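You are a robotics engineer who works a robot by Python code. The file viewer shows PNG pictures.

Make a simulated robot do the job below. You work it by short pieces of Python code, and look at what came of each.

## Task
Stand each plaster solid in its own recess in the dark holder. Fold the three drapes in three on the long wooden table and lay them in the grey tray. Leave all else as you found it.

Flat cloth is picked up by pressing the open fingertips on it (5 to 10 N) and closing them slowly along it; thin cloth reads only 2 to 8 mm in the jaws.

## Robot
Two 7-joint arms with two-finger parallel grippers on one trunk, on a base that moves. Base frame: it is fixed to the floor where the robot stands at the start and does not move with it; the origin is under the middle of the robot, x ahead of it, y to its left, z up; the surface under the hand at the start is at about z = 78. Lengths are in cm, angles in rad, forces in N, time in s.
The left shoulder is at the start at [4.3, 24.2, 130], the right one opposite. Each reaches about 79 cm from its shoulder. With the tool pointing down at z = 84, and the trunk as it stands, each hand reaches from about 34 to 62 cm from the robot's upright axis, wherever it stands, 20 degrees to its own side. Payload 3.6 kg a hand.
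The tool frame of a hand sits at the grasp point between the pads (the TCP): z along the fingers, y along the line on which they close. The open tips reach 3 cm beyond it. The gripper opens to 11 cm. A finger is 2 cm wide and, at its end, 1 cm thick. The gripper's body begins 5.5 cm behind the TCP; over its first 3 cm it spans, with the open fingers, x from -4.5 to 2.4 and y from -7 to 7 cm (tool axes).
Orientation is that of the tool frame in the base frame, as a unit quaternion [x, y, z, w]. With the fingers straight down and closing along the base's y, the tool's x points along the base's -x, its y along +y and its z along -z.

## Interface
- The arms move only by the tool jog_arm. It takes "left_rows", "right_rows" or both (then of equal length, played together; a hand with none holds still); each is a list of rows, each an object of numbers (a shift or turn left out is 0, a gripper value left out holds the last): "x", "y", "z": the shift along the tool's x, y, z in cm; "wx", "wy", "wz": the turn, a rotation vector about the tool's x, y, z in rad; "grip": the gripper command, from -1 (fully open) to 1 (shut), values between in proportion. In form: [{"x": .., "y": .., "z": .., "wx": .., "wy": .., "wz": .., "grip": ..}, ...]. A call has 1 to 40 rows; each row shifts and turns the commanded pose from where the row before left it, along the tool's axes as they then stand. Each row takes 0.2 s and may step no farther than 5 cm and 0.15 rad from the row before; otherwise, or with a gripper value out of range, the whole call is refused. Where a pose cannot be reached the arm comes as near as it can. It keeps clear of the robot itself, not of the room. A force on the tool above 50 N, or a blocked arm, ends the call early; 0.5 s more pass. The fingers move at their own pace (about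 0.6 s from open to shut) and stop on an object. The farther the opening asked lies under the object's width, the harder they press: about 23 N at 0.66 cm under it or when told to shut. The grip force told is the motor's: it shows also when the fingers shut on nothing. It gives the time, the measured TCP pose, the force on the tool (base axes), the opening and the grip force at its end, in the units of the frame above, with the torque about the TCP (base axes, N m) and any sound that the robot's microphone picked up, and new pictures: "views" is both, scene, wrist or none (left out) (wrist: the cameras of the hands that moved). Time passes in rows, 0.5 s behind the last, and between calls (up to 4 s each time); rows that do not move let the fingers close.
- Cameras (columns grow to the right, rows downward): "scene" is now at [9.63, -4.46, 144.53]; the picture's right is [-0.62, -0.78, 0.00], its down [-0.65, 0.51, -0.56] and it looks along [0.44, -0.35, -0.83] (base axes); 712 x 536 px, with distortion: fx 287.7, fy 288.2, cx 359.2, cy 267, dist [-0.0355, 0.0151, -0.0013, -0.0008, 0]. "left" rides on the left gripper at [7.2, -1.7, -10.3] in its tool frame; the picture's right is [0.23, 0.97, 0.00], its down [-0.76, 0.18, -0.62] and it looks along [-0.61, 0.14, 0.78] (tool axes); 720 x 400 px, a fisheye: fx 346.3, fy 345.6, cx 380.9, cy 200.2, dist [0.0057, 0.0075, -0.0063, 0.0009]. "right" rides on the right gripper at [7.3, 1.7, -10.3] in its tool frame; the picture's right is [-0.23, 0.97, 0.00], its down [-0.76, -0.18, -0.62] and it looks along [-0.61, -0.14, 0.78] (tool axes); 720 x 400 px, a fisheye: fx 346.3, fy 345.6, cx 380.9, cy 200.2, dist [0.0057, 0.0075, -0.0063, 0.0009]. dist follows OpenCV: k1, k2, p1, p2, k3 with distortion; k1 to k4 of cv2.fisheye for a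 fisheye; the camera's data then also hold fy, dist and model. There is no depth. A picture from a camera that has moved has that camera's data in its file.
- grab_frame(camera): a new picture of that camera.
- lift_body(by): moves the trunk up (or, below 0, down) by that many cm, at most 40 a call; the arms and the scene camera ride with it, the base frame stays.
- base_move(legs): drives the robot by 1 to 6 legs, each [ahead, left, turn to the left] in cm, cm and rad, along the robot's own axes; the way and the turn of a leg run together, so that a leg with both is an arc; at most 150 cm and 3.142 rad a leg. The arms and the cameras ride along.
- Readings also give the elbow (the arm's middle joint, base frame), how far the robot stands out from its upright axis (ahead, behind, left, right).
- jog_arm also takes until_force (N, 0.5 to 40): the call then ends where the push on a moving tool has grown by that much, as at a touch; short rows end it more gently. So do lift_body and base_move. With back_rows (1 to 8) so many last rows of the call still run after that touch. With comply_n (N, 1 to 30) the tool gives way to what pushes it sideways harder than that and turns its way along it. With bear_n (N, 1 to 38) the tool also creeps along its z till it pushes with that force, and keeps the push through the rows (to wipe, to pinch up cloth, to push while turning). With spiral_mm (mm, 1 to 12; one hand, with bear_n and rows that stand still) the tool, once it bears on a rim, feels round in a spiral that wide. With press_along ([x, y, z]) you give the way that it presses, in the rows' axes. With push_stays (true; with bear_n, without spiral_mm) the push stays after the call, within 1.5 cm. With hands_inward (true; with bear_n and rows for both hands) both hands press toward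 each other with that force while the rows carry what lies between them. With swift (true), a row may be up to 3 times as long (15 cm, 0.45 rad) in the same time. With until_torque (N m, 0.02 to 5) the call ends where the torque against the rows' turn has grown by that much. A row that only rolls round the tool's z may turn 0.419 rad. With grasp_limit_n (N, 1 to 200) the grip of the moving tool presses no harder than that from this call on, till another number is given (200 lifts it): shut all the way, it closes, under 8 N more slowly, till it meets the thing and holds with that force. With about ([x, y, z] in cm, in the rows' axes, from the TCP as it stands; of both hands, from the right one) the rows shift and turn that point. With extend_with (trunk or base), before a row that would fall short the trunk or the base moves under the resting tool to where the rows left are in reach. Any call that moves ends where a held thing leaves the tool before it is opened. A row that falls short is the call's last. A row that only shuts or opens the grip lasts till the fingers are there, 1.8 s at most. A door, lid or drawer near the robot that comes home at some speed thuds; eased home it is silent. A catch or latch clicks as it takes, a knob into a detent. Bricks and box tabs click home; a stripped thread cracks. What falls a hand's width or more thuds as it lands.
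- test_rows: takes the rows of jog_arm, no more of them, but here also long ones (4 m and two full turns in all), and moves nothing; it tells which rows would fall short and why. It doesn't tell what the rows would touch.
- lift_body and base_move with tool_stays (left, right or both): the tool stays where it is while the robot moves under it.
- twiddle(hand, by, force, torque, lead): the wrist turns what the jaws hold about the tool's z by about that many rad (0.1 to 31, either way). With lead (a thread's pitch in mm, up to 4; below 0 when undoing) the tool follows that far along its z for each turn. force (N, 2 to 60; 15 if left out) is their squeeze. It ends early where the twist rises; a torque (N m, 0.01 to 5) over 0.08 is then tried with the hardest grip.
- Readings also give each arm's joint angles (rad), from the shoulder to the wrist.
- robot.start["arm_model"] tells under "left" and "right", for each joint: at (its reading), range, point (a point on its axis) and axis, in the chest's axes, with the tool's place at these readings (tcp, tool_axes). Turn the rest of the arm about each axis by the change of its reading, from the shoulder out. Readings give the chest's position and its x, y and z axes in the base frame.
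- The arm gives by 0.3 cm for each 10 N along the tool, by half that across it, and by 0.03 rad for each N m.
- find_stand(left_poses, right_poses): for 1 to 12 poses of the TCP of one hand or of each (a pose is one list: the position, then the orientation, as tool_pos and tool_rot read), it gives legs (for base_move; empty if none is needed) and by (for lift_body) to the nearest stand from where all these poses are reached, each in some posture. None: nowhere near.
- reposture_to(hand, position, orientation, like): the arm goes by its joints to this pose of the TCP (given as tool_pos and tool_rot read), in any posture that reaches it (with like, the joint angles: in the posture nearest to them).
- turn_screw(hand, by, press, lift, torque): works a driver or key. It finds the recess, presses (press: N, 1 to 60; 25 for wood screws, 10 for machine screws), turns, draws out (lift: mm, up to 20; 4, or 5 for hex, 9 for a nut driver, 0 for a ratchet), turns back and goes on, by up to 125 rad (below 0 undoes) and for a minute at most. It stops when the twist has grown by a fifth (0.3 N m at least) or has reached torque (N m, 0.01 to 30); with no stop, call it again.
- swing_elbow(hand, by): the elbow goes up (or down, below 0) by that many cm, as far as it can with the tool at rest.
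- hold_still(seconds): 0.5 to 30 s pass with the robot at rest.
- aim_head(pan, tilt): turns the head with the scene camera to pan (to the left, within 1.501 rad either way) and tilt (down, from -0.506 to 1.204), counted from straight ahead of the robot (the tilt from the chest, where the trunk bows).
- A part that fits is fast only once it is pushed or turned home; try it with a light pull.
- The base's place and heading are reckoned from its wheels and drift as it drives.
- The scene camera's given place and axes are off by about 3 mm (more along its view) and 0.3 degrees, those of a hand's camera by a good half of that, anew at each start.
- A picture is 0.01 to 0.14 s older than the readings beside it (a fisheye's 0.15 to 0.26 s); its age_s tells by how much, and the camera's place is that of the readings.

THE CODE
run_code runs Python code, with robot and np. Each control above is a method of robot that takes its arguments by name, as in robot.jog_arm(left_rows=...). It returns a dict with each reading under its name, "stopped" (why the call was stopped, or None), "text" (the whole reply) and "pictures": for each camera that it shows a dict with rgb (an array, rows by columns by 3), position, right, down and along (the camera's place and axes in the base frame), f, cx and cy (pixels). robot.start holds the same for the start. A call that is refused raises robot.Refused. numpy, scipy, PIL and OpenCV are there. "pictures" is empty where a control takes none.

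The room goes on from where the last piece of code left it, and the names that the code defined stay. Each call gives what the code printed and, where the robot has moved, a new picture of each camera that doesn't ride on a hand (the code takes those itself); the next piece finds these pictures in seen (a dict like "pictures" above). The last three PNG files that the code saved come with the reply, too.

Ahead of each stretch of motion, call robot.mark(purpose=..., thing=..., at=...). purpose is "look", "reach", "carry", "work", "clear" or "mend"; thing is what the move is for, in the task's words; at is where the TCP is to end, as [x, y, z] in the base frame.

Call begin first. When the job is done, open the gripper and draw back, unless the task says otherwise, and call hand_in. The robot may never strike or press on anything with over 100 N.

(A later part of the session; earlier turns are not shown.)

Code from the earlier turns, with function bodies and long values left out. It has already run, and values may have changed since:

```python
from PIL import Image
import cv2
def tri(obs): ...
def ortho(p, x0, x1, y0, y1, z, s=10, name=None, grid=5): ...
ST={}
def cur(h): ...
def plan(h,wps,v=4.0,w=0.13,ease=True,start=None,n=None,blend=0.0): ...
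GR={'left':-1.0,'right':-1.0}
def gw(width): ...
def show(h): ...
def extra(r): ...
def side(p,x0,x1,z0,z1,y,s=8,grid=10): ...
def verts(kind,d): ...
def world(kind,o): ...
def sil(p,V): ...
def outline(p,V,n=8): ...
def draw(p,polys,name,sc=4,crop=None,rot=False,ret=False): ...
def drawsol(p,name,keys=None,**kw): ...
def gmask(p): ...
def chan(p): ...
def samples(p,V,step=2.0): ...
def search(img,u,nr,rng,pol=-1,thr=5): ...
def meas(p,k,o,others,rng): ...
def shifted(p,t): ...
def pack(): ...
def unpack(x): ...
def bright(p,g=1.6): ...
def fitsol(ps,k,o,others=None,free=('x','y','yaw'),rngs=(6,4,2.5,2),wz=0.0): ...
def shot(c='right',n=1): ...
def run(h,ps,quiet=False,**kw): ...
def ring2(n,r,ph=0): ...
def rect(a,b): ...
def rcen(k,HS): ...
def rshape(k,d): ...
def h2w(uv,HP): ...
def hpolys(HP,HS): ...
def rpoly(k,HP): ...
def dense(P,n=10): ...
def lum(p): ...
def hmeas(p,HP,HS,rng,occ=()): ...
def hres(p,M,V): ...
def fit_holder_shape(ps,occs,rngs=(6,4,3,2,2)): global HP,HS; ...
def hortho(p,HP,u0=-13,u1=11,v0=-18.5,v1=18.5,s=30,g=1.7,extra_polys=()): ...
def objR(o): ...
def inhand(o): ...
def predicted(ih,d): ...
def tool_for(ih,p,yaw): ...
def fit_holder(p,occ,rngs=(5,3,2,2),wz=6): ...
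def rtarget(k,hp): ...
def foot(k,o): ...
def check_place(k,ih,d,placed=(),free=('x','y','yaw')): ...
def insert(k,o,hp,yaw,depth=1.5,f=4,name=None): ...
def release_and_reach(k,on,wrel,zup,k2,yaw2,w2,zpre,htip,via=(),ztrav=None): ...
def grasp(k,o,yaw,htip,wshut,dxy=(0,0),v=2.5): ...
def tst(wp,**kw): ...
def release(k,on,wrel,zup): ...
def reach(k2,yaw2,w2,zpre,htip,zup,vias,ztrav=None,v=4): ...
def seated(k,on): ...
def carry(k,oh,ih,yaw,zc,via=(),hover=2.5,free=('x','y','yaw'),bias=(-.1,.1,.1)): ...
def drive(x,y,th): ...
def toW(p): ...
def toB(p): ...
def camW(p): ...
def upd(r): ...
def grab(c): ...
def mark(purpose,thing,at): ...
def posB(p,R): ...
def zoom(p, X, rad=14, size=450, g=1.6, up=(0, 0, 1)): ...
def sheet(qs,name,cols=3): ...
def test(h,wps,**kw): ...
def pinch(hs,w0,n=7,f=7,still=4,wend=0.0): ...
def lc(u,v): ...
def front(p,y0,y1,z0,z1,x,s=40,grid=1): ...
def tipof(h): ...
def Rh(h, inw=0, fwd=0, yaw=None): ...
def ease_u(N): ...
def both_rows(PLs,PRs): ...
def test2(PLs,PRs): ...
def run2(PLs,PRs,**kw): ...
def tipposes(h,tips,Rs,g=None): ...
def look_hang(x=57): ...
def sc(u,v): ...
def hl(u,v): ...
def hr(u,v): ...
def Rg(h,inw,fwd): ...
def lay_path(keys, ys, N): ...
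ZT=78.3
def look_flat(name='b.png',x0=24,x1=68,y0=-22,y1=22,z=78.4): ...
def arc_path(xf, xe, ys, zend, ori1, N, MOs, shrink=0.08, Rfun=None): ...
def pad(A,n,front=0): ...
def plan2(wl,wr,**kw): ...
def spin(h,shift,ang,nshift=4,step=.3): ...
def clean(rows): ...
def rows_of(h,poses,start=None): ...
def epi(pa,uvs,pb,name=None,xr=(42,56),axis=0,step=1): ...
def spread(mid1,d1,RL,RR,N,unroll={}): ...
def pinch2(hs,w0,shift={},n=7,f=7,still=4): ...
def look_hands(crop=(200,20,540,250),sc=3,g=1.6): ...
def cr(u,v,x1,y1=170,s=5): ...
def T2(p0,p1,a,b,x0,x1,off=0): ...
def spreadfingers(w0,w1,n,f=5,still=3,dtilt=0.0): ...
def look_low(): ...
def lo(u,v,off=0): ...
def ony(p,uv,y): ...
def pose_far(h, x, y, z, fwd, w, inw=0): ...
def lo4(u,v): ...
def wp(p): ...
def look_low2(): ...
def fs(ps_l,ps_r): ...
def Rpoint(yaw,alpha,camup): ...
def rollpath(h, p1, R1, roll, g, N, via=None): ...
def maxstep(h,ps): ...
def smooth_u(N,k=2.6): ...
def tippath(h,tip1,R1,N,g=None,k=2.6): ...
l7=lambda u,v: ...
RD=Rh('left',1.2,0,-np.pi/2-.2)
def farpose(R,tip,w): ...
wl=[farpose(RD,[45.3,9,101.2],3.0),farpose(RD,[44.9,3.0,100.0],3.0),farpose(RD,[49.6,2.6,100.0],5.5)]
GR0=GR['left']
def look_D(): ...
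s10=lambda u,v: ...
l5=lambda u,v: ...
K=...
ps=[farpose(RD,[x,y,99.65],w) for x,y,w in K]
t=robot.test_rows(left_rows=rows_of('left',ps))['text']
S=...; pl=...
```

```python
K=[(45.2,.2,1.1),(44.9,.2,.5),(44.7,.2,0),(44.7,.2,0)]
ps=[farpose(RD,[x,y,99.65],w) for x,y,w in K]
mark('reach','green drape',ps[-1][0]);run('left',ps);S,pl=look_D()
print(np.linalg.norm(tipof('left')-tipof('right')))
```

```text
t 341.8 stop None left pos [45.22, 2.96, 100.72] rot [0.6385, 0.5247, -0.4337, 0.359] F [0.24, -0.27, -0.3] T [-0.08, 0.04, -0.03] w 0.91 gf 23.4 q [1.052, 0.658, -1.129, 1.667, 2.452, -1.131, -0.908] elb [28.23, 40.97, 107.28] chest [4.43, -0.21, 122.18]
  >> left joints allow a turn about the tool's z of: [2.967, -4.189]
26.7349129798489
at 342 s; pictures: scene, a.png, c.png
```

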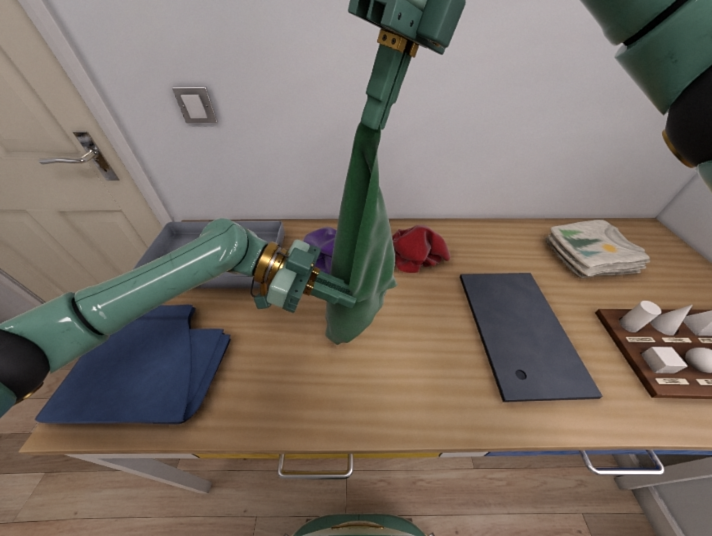

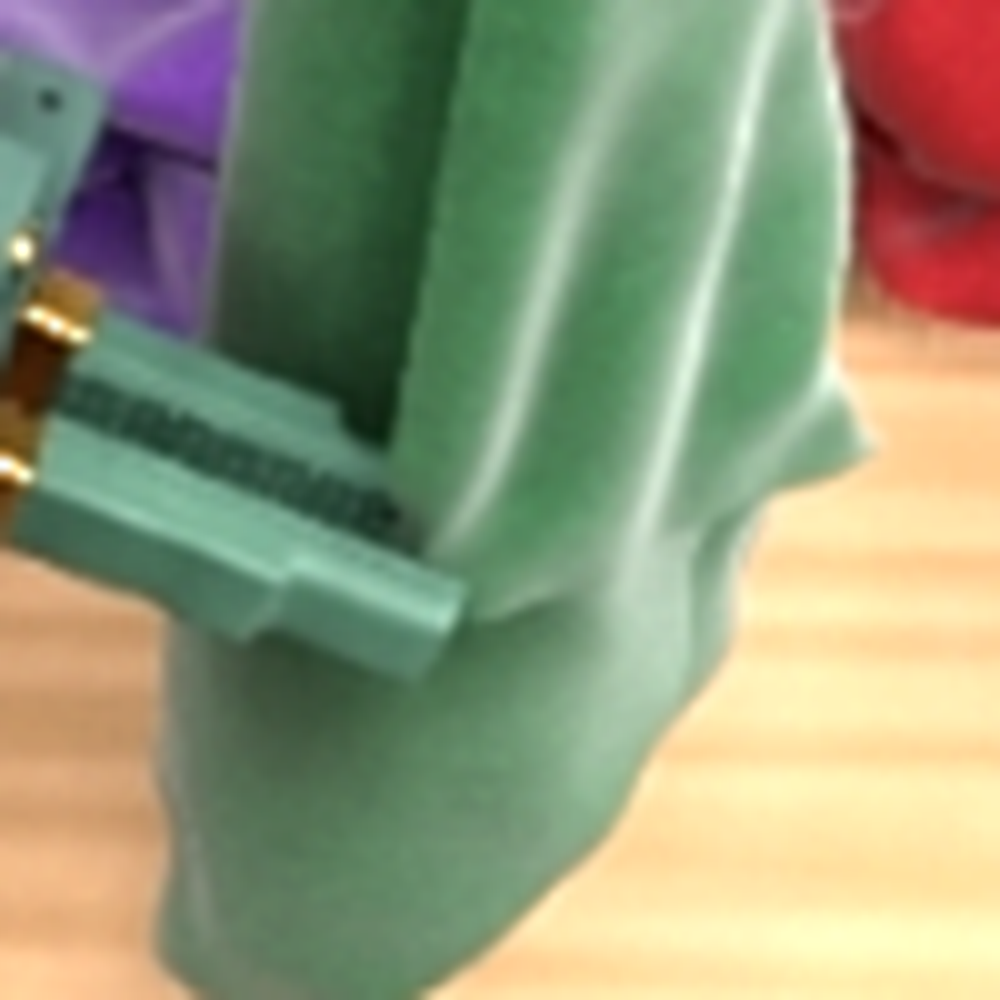

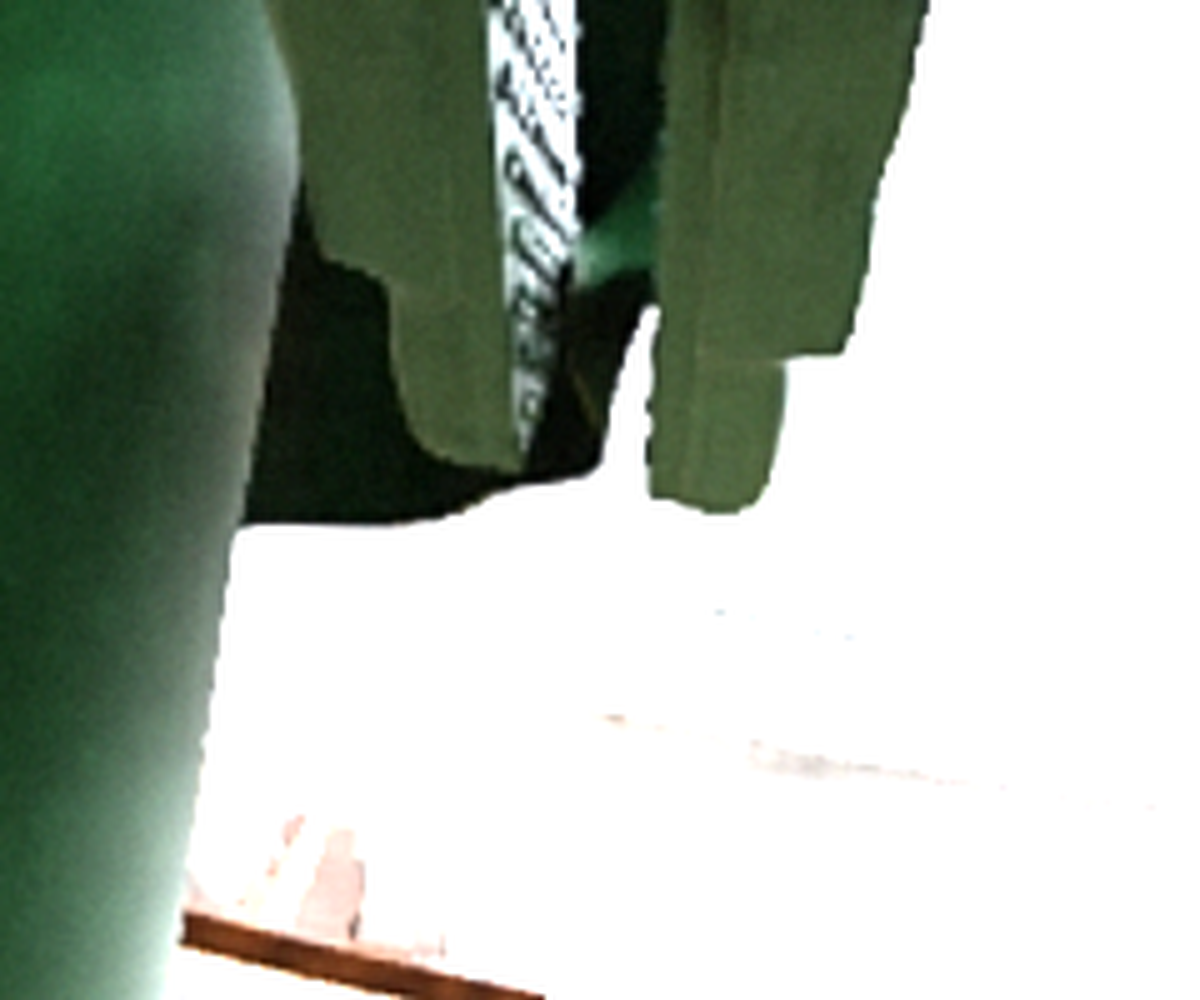

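```python
def simfold(path,L=41.,n=24,lam=1.8,mu=.65,inj=1.4,T=None,snap=None,speed=12.):
    # path: rows (x, height of the TIP over the table, fwd tilt); quasi-static 2D strip
    d=L/n;g=981.;dt=5e-4;P=np.array(path,float);s=np.r_[0,np.cumsum(np.hypot(*np.diff(P[:,:2],axis=0).T))]
    dirf=lambda f:np.array([np.sin(f),-np.cos(f)])
    X=np.zeros((n+1,2));X[0]=P[0,:2]-inj*dirf(P[0,2]);X[1]=X[0]+d*dirf(P[0,2])
    for i in range(2,n+1): X[i]=X[i-1]+[0,-d]
    V=np.zeros_like(X);kb=g*lam**3/d**2;w=np.ones(n+1);w[:2]=0;out=[];nst=int(s[-1]/speed/dt);si=0
    from scipy.linalg import solve_banded
    for k in range(nst+800):
        u=min(s[-1],k*dt*speed);q=[np.interp(u,s,P[:,j]) for j in range(3)]
        E=np.diff(X,axis=0);a=np.arctan2(E[:,1],E[:,0]);th=(np.diff(a)+np.pi)%(2*np.pi)-np.pi
        M=np.r_[0,kb*th,0];Nn=np.stack([-np.sin(a),np.cos(a)],1);Q=((M[1:]-M[:-1])/d)[:,None]*Nn
        F=np.zeros_like(X);F[1:]+=Q;F[:-1]-=Q;F[:,1]-=g
        V=(V+dt*F)*(1-dt*8);Y=X+dt*V;Y[0]=np.array(q[:2])-inj*dirf(q[2]);Y[1]=Y[0]+d*dirf(q[2])
        for it in range(2):
            E=np.diff(Y,axis=0)[1:];l=np.hypot(*E.T);U=E/l[:,None];c=l-d;ww=w[1:]
            ab=np.zeros((3,n-1));ab[1]=ww[:-1]+ww[1:];off=-(U[:-1]*U[1:]).sum(1);ab[0,1:]=off;ab[2,:-1]=off
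            lm=solve_banded((1,1),ab,c,check_finite=False);D=lm[:,None]*U;Y[1:-1]+=D*ww[:-1,None];Y[2:]-=D
            pen=np.maximum(0,-Y[:,1])*w;Y[:,1]+=pen;dx=Y[:,0]-X[:,0];Y[:,0]-=np.clip(dx,-mu*pen,mu*pen)
        V=(Y-X)/dt;X=Y
        while si<len(s) and u>=s[si]-1e-9: out.append(X.copy());si+=1
    out.append(X.copy());return out
import time
def drawsim(outs,name='a.png'):
    im=np.full((700,1000,3),255,np.uint8)
    for j,X in enumerate(outs):
        col=tuple(int(c) for c in np.random.RandomState(j).randint(0,200,3))
        cv2.polylines(im,[np.stack([(X[:,0]-15)*15,680-X[:,1]*15],1).astype(np.int32)],False,col,1)
    for x in range(20,80,5): cv2.putText(im,str(x),((x-15)*15-8,697),0,.4,(0,0,0))
    Image.fromarray(im).save(name)
t0=time.time()
o=simfold([(61,41.8,.55),(63.5,40.1,.6),(62,36.6,.55),(46,31.6,.35),(38,22.6,.15),(31,12.1,-.1)]);print(time.time()-t0,o[-1][-1]);drawsim(o)
```

```text
1.0202281475067139 [61.246  0.   ]
at 342 s; pictures: a.png
```

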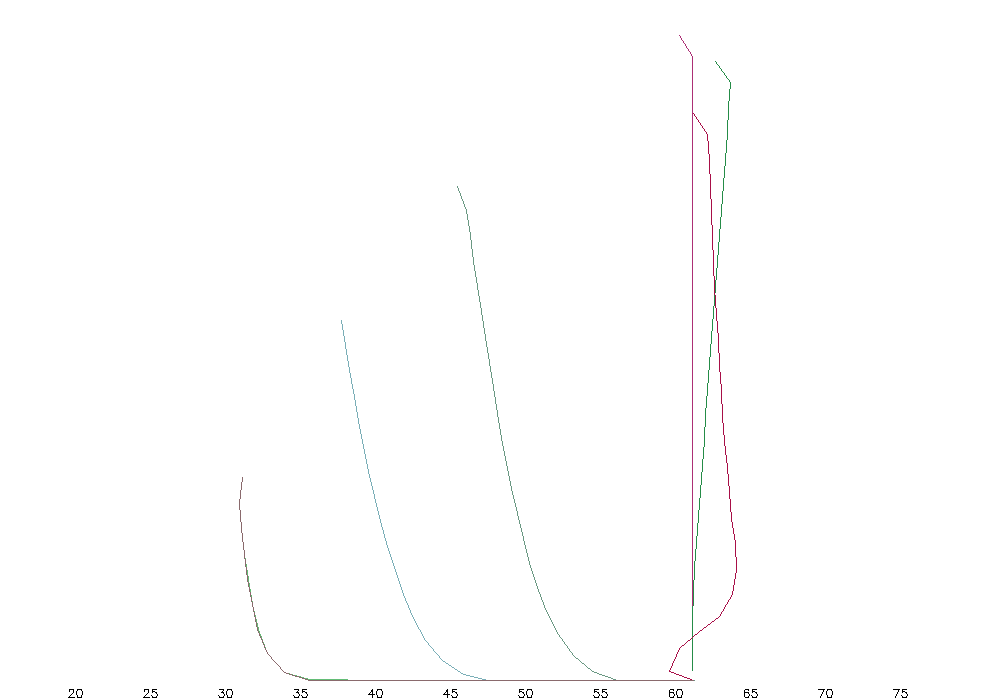

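```python
def summ(X):
    x=X[:,0];dx=np.diff(x);tp=[round(x[i+1],1) for i in range(len(dx)-1) if dx[i]*dx[i+1]<0];return 'edge %.1f'%x[0],'turns',[float(t) for t in tp],'end %.1f'%x[-1],'maxz %.1f'%X[2:,1].max()
def zpath(a=(29.5,26.5),b=(44.5,12.5),e=(31.0,1.0)):
    return [(48,41,.4),(45,37,.4),(30,31,.3),(a[0],a[1],.3),(b[0],b[1],0),(e[0]+2,e[1]+1.2,.35),(e[0],e[1],.45)]
for lam,mu in[(1.8,.65),(1.4,.65),(2.2,.65),(1.8,.4),(1.8,.9)]:
    o=simfold(zpath(),lam=lam,mu=mu);print(lam,mu,summ(o[-1]))
o=simfold(zpath());drawsim(o)
```

```text
1.8 0.65 ('edge 30.4', 'turns', [40.8, 30.6], 'end 47.6', 'maxz 1.7')
1.4 0.65 ('edge 30.4', 'turns', [40.8, 30.5, 45.8], 'end 44.1', 'maxz 1.7')
2.2 0.65 ('edge 30.4', 'turns', [41.4, 31.6], 'end 47.7', 'maxz 1.8')
1.8 0.4 ('edge 30.4', 'turns', [41.0, 29.6], 'end 46.7', 'maxz 1.1')
1.8 0.9 ('edge 30.4', 'turns', [40.9, 31.0], 'end 48.0', 'maxz 1.7')
at 342 s; pictures: a.png
```

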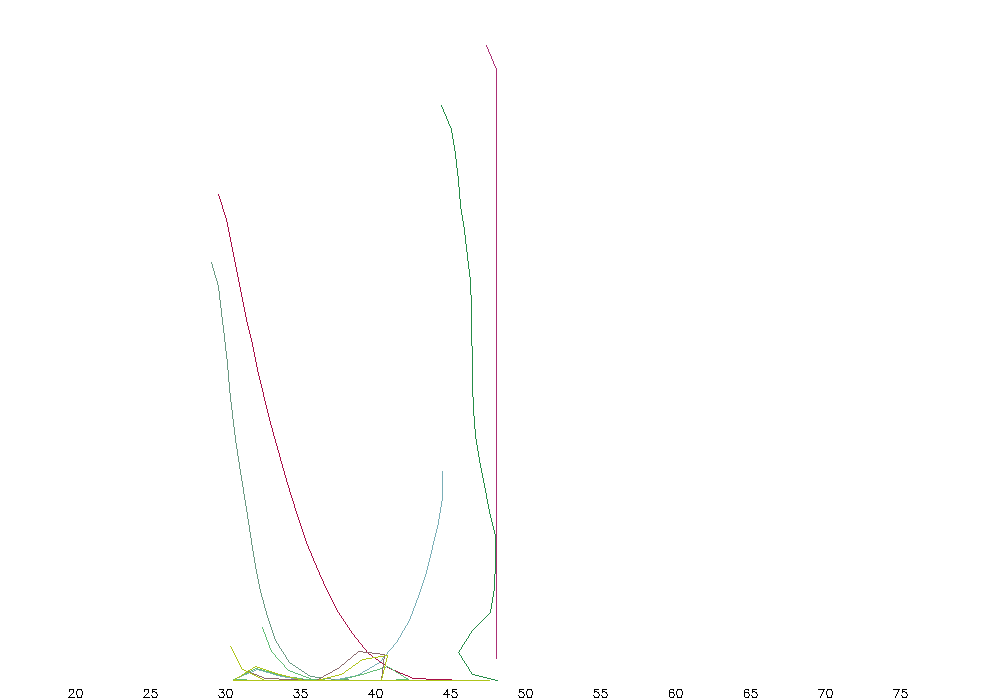

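```python
def zp(a,m,b,e,x0=46.):
    return [(x0,41,.4),(x0-1,40.0,.4),(x0-7,37.5,.35),(a[0],a[1],.3),(m[0],m[1],.2),(b[0],b[1],0.05),(e[0]+5,e[1]+4.5,.3),(e[0]+1.2,e[1]+.9,.45),(e[0],e[1],.45)]
for a,m,b in[((31,29.5),(39,22),(46.5,13)),((32,29.5),(40,22),(47,13)),((31,30),(40,22),(48,13)),((32,28.5),(40,21.5),(47.5,12.5))]:
    for lam,mu in[(1.8,.65),(1.4,.4),(2.2,.5)]:
        o=simfold(zp(a,m,b,(33.5,1)),lam=lam,mu=mu);print(a,m,b,lam,mu,summ(o[-1]))
drawsim(o)
```

```text
(31, 29.5) (39, 22) (46.5, 13) 1.8 0.65 ('edge 32.9', 'turns', [43.4, 30.9], 'end 46.3', 'maxz 1.6')
(31, 29.5) (39, 22) (46.5, 13) 1.4 0.4 ('edge 32.9', 'turns', [43.7, 30.7], 'end 46.1', 'maxz 1.0')
(31, 29.5) (39, 22) (46.5, 13) 2.2 0.5 ('edge 32.9', 'turns', [44.3, 32.7], 'end 46.4', 'maxz 1.7')
(32, 29.5) (40, 22) (47, 13) 1.8 0.65 ('edge 32.9', 'turns', [45.0, 32.6], 'end 46.3', 'maxz 1.5')
(32, 29.5) (40, 22) (47, 13) 1.4 0.4 ('edge 32.9', 'turns', [45.4, 32.4], 'end 46.1', 'maxz 1.0')
(32, 29.5) (40, 22) (47, 13) 2.2 0.5 ('edge 32.9', 'turns', [44.8, 33.2], 'end 46.9', 'maxz 1.7')
(31, 30) (40, 22) (48, 13) 1.8 0.65 ('edge 32.9', 'turns', [45.3, 32.4], 'end 46.0', 'maxz 1.1')
(31, 30) (40, 22) (48, 13) 1.4 0.4 ('edge 32.9', 'turns', [45.4, 31.7], 'end 45.4', 'maxz 0.3')
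(31, 30) (40, 22) (48, 13) 2.2 0.5 ('edge 32.9', 'turns', [45.0, 32.8], 'end 46.4', 'maxz 1.8')
(32, 28.5) (40, 21.5) (47.5, 12.5) 1.8 0.65 ('edge 32.9', 'turns', [44.4, 32.7], 'end 46.4', 'maxz 1.7')
(32, 28.5) (40, 21.5) (47.5, 12.5) 1.4 0.4 ('edge 32.9', 'turns', [43.7, 30.8], 'end 46.1', 'maxz 1.0')
(32, 28.5) (40, 21.5) (47.5, 12.5) 2.2 0.5 ('edge 32.9', 'turns', [44.8, 33.3], 'end 47.5', 'maxz 1.8')
at 342 s; pictures: a.png
```

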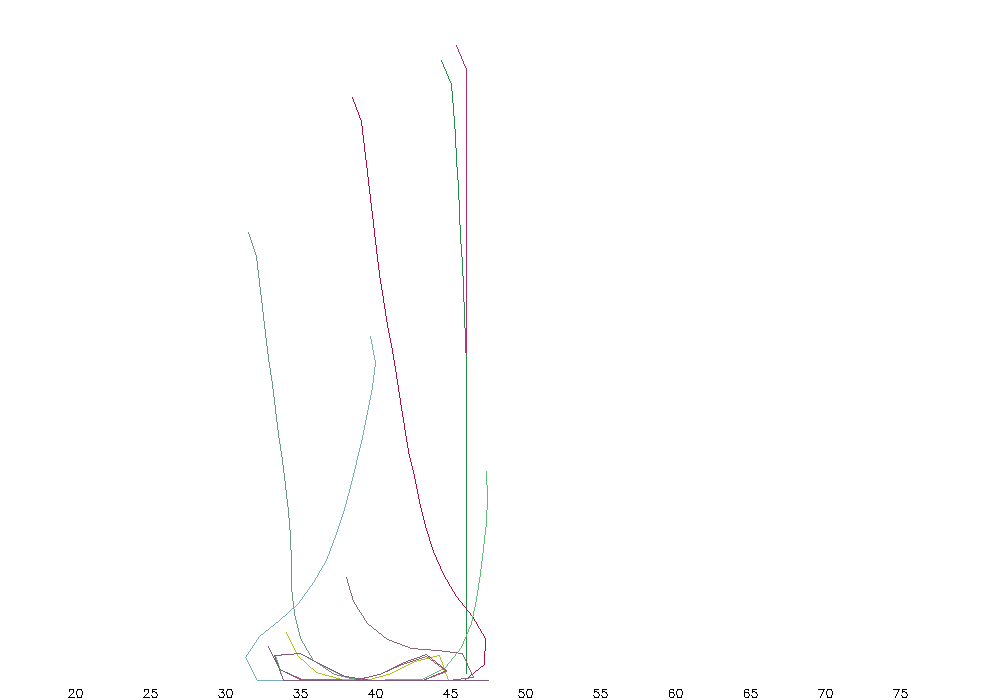

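```python
INW={'left':.15,'right':.45}
PL,PR=spread([60,0,122.0],25.5,Rh('left',INW['left'],.6),Rh('right',INW['right'],.6),21)
print(maxstep('left',PL),maxstep('right',PR))
if test2(PL,PR) and maxstep('right',PR)[0]<.15:
    mark('carry','green drape',PL[-1][0]);run2(PL,PR)
    S,pl,pr=look_hang()
```

```text
(np.float64(0.06412178030520882), np.float64(1.607397934385434)) (np.float64(0.11412891456849984), np.float64(1.3295936388469018))
21 rows: every row is in reach
t 346.6 stop None left pos [58.48, 13.23, 124.38] rot [0.6908, 0.6573, 0.1551, 0.2585] F [0.27, 0.24, -0.9] T [-0.04, -0.03, -0.02] w 0.86 gf 23.3 q [1.981, 0.585, -1.407, 1.604, 1.936, -1.733, -0.051] elb [32.56, 38.8, 130.39] chest [4.39, -0.21, 122.23]
t 346.6 stop None right pos [58.53, -14.0, 124.29] rot [0.706, -0.6113, 0.0552, -0.3533] F [-1.21, -0.76, -0.8] T [0.08, -0.16, 0.01] w 0.18 gf 23.3 q [1.922, 0.717, -1.375, 1.623, 1.998, -1.415, -0.349] elb [30.86, -42.68, 128.41] chest [4.39, -0.21, 122.23]
  >> left joints allow a turn about the tool's z of: [3.142, -3.491]
  >> right joints allow a turn about the tool's z of: [4.014, -2.793]
at 347 s; pictures: scene, a.png, c.png
```

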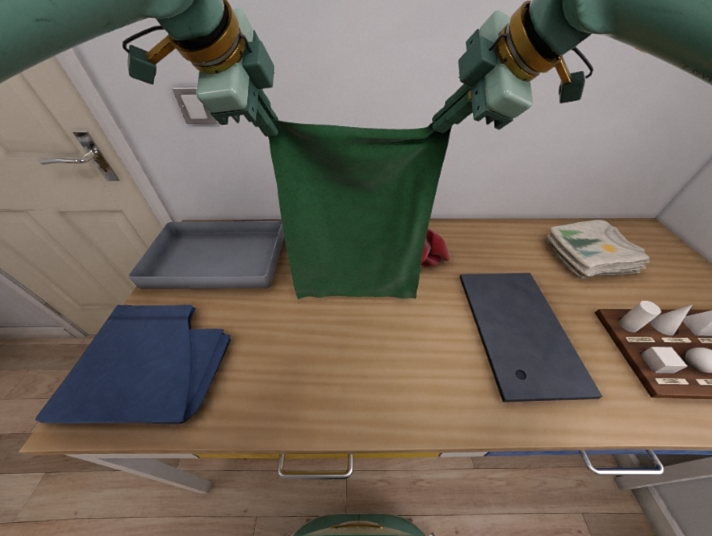

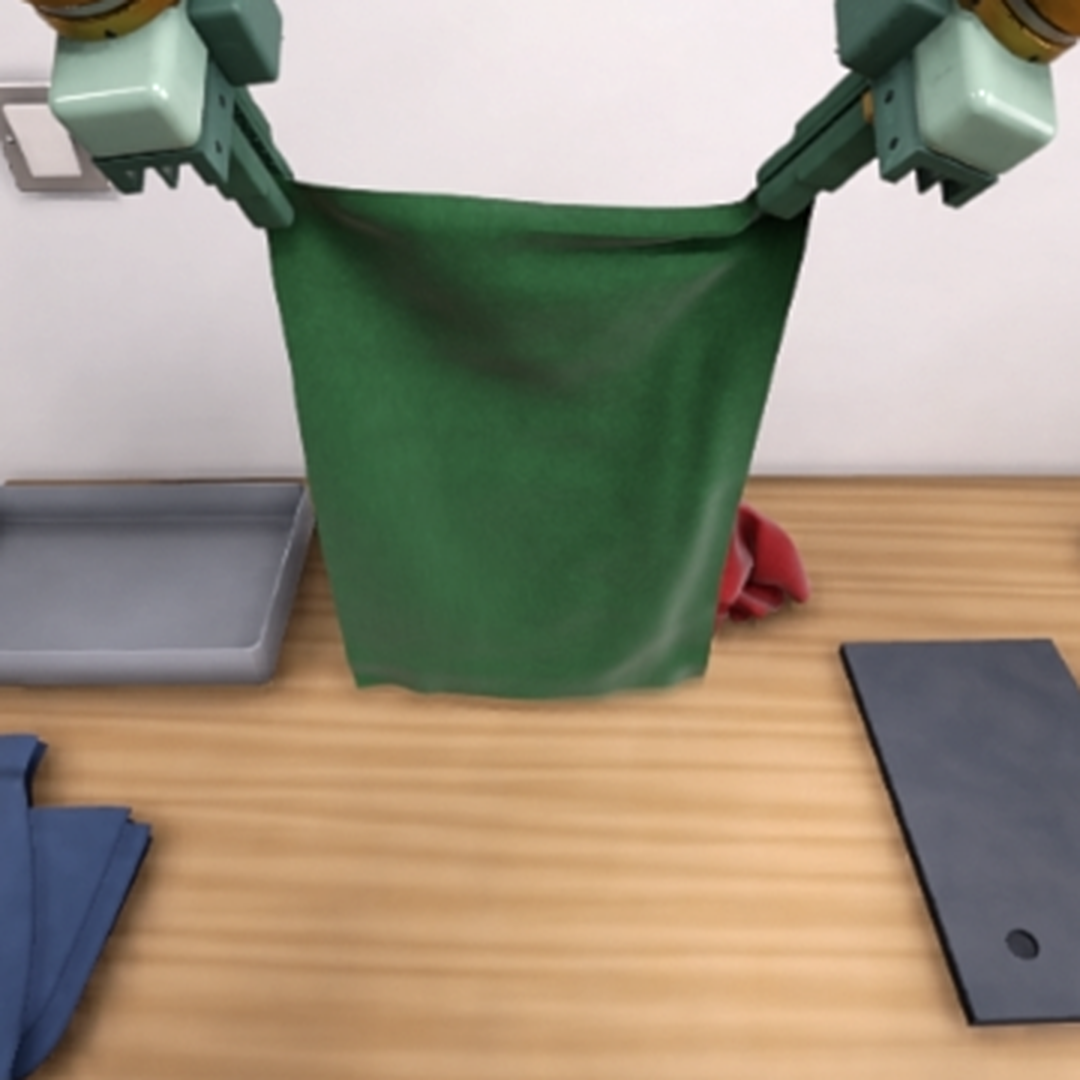

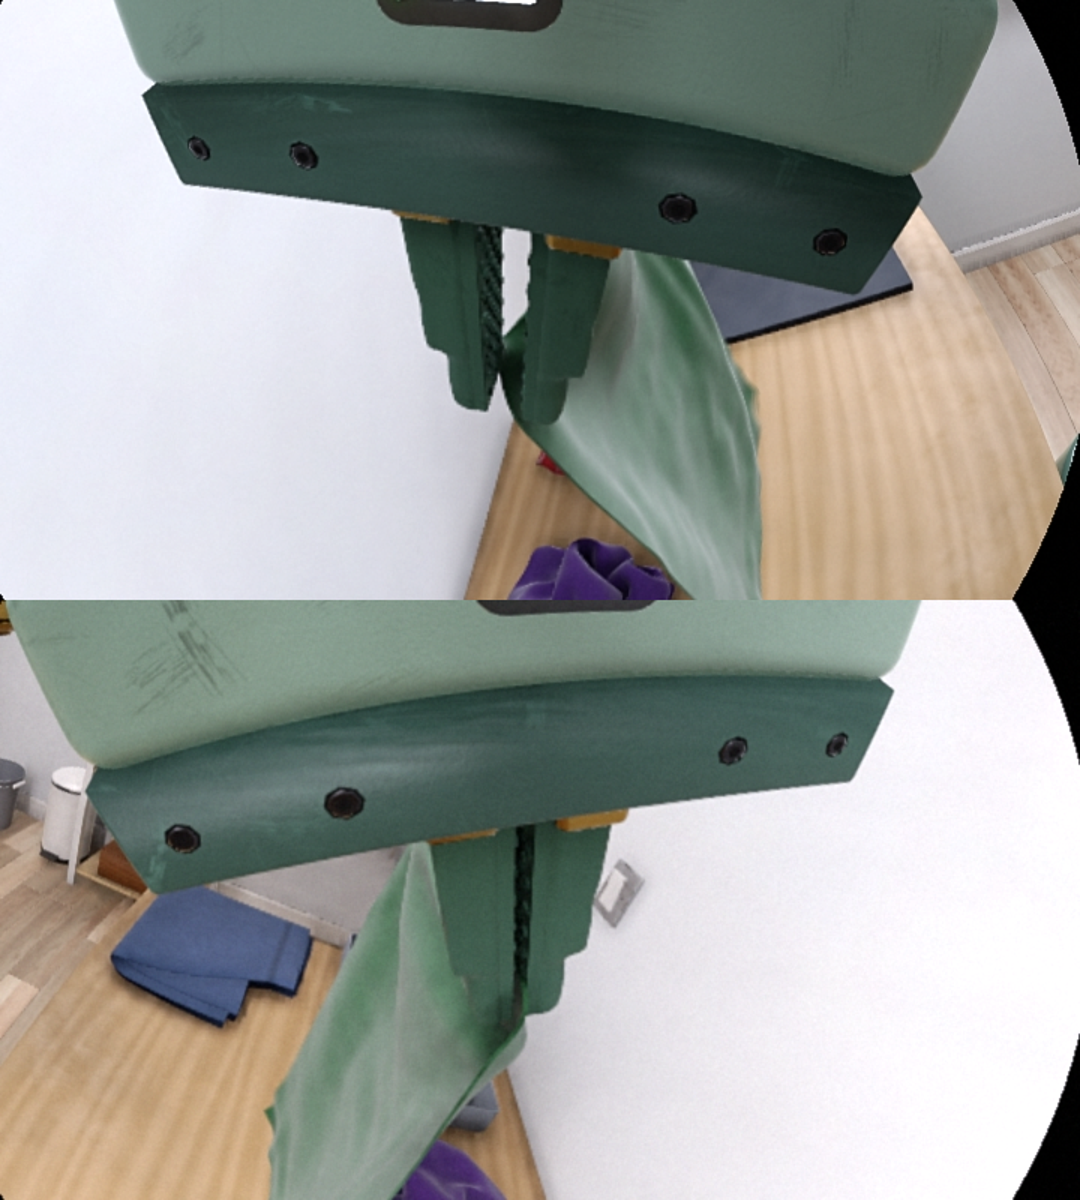

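```python
mark('carry','green drape',cur('left')[0]+[-17,0,0])
r=upd(robot.base_move(legs=drive(-17,0,0)));print(ST['robot x, y, heading'],ST['stopped']);show('left');show('right')
```

```text
[-16.64, -0.35, -0.001] None
t 349.2 stop None left pos [41.55, 13.14, 124.43] rot [0.6909, 0.6563, 0.1553, 0.2605] F [-0.01, -0.71, -0.6] T [0.06, -0.03, 0.04] w 0.86 gf 23.0 q [1.981, 0.585, -1.407, 1.606, 1.936, -1.733, -0.051] elb [15.81, 38.74, 130.4] chest [-12.5, -0.27, 122.26]
t 349.2 stop None right pos [41.61, -14.08, 124.36] rot [0.7063, -0.6105, 0.0541, -0.3543] F [-1.22, -0.66, -0.8] T [0.09, -0.17, 0.01] w 0.18 gf 23.4 q [1.922, 0.716, -1.374, 1.621, 1.998, -1.415, -0.351] elb [14.16, -42.75, 128.41] chest [-12.5, -0.27, 122.26]
at 349 s; pictures: scene
```

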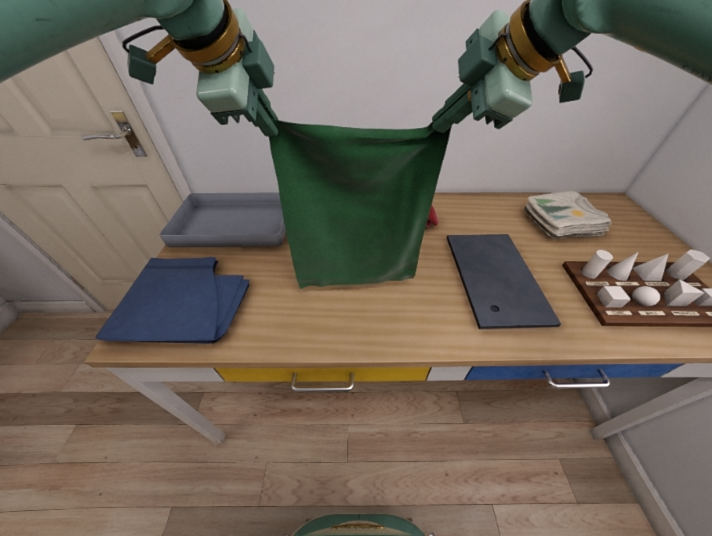

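```python
S=shot('scene',6)
ortho(bright(S,1.5),16,60,-22,22,78.3,s=20,name='b.png',grid=2)
Image.fromarray(front(bright(S,1.6),-20,20,76,126,tipof('left')[0],s=20,grid=2)).save('a.png');print(tipof('left'),tipof('right'))
```

```text
[ 43.219  12.672 121.982] [ 43.137 -12.777 122.131]
at 350 s; pictures: b.png, a.png
```

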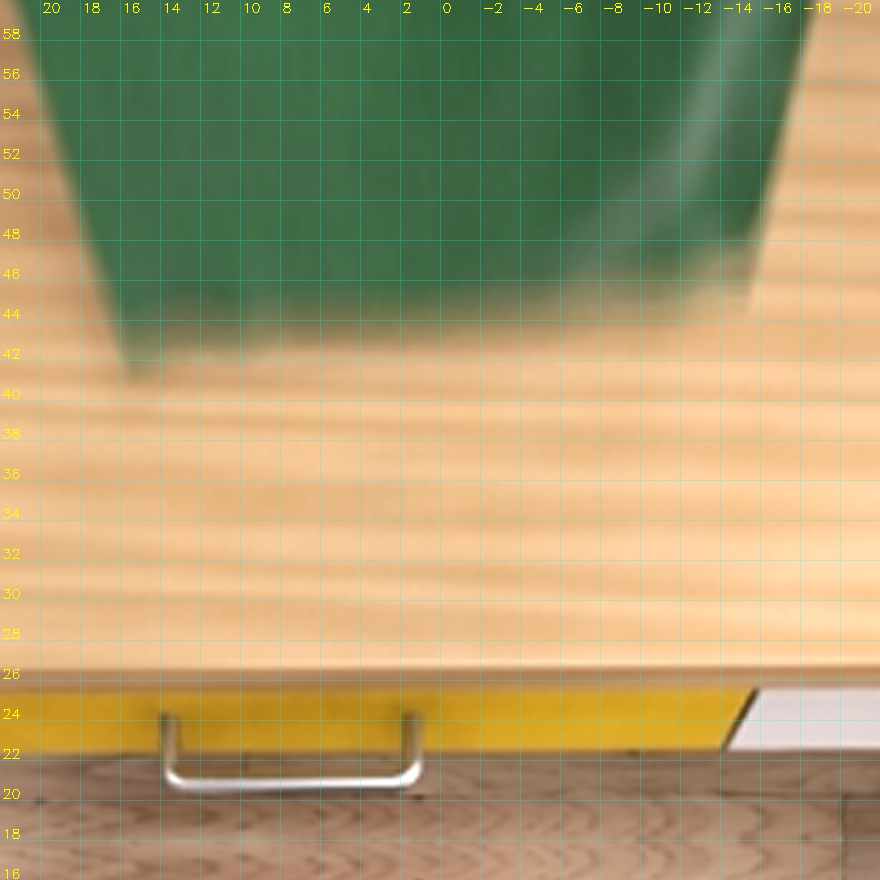

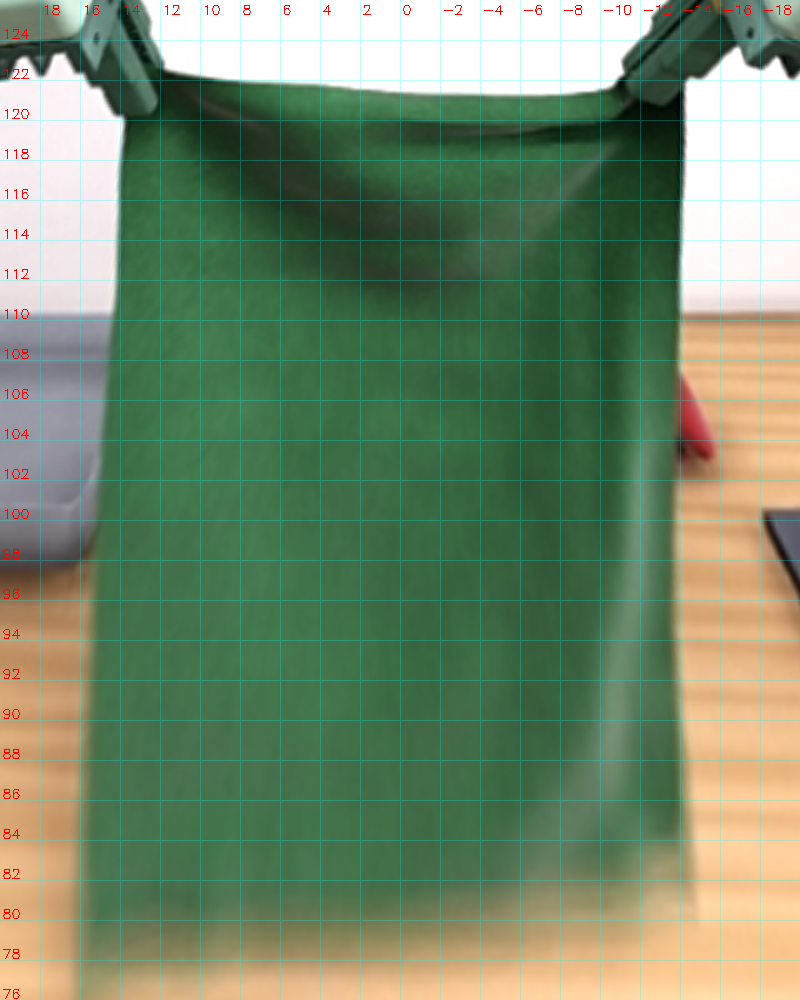

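```python
S=shot('scene',6)
Image.fromarray(front(bright(S,1.6),-20,20,76,126,tipof('left')[0],s=20,grid=2)).save('a.png')
S0=dict(S);S0['position']=S['position']+[16.9,0.06,0]
print('handle',tri([(S0,(315,476.3)),(S,(322.5,389))]))
print('edge',tri([(S0,(356,449)),(S,(356,364))]))
```

```text
handle (array([23.814,  8.251, 70.543]), [array([0.1, 0.2]), array([-0.1, -0.2])])
edge (array([27.316,  0.39 , 76.082]), [array([-0.2,  0.2]), array([ 0.1, -0.2])])
at 353 s; pictures: a.png
```

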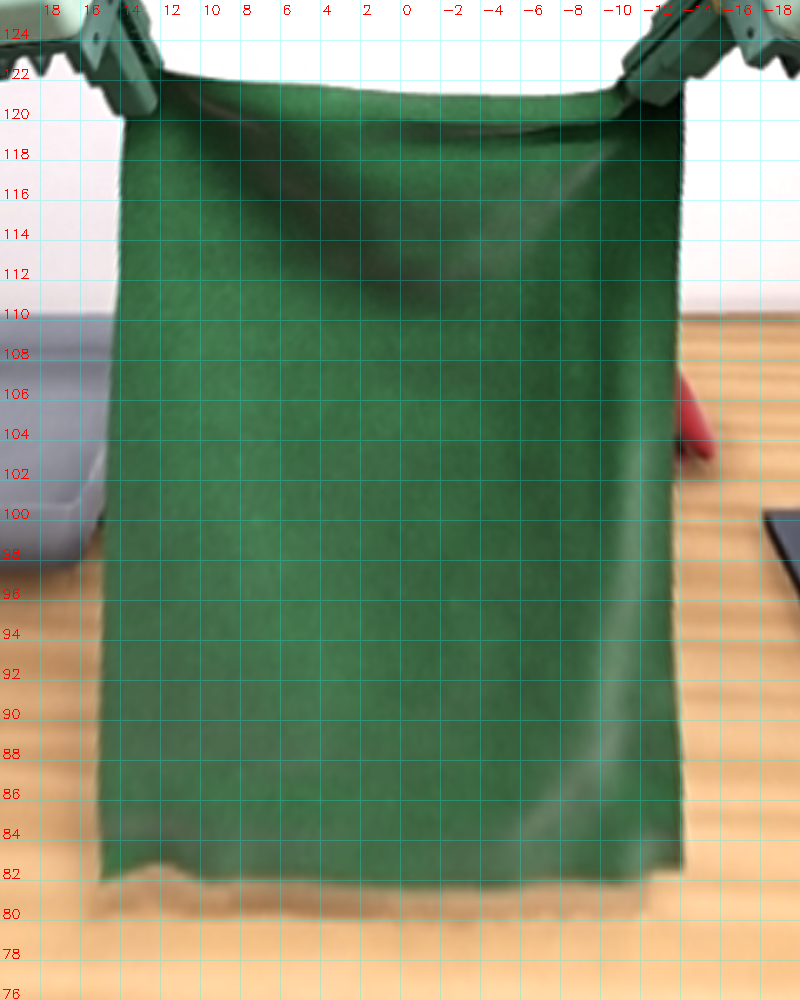

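```python
def zrows(keys,ys,inw,N,ease=2.0,blend=1.5):
    # keys: (tip x, tip height over the table, fwd); starts from the present tips
    out={}
    for h in('left','right'):
        t0=tipof(h);R0_=cur(h)[1];z=R0_.apply([0,0,1]);f0=np.arctan2(z[0],-z[2]);i0=np.arcsin(abs(z[1]))
        kk=keys[h] if isinstance(keys,dict) else keys
        K=np.array([(t0[0],t0[2]-ZT,f0)]+list(kk),float);d=np.r_[0,np.cumsum(np.hypot(*np.diff(K[:,:2],axis=0).T))];tips=[];Rs=[]
        for u in smooth_u(N,ease):
            s=u*d[-1];b=min(blend,s,d[-1]-s);k=[np.interp(np.linspace(s-b,s+b,7),d,K[:,i]).mean() for i in range(3)];f=min(1,4*u)
            tips.append([k[0],t0[1]+(ys[h]-t0[1])*f,ZT+k[1]]);Rs.append(Rh(h,i0+(inw[h]-i0)*f,k[2]))
        out[h]=tipposes(h,tips,Rs)
    return out['left'],out['right']
k1=[(46.5,41.8,.5),(45.5,40.0,.45),(36,37.5,.4),(28.5,31.0,.35)]
for lam,mu in[(1.8,.65),(1.4,.4)]: print(summ(simfold([(43.2,43.7,.6)]+k1,lam=lam,mu=mu,L=41.3)[-1]))
YZ={'left':13.0,'right':-13.3};INW={'left':.1,'right':.55}
PL,PR=zrows(k1,YZ,INW,17)
def look_z(x0=22,x1=58):
    S=shot('scene',5);pl=shot('left',3);pr=shot('right',3)
    ortho(bright(S,1.6),x0,x1,-20,20,78.5,s=22,name='b.png',grid=2)
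    ortho(bright(pl,1.8),x0,x1,2,20,78.5,s=26,name='t1.png',grid=2);ortho(bright(pr,1.8),x0,x1,-20,-2,78.5,s=26,name='t2.png',grid=2)
    Image.fromarray(np.hstack([np.array(Image.open('t1.png')),np.array(Image.open('t2.png'))])).save('a.png');import os;os.remove('t1.png');os.remove('t2.png')
    Image.fromarray(np.vstack([bright(pl,1.4)['rgb'][::-1,::-1],bright(pr,1.4)['rgb'][::-1,::-1]])).resize((1080,1200)).save('c.png');return S,pl,pr
if test2(PL,PR):
    mark('work','green drape',PL[-1][0]);run2(PL,PR);S,pl,pr=look_z()
```

```text
('edge 28.0', 'turns', [], 'end 44.0', 'maxz 29.0')
('edge 28.0', 'turns', [], 'end 43.4', 'maxz 29.0')
17 rows: every row is in reach
t 356.8 stop None left pos [27.51, 13.27, 112.1] rot [0.7002, 0.6906, 0.0894, 0.1574] F [0.26, -0.47, -0.7] T [0.03, -0.01, 0.01] w 0.88 gf 23.2 q [1.932, 0.75, -1.571, 2.155, 2.023, -1.754, 0.379] elb [13.53, 43.07, 127.99] chest [-12.4, -0.26, 122.22]
t 356.8 stop None right pos [27.71, -14.92, 111.7] rot [-0.7057, 0.6345, 0.0721, 0.307] F [-0.93, -0.63, -0.9] T [0.13, -0.17, -0.03] w 0.18 gf 23.2 q [1.709, 1.031, -1.417, 2.178, 1.965, -1.255, -0.162] elb [8.0, -49.73, 122.82] chest [-12.4, -0.26, 122.22]
  >> left joints allow a turn about the tool's z of: [3.84, -2.793]
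  >> right joints allow a turn about the tool's z of: [3.316, -2.967]
at 357 s; pictures: scene, b.png, a.png, c.png
```

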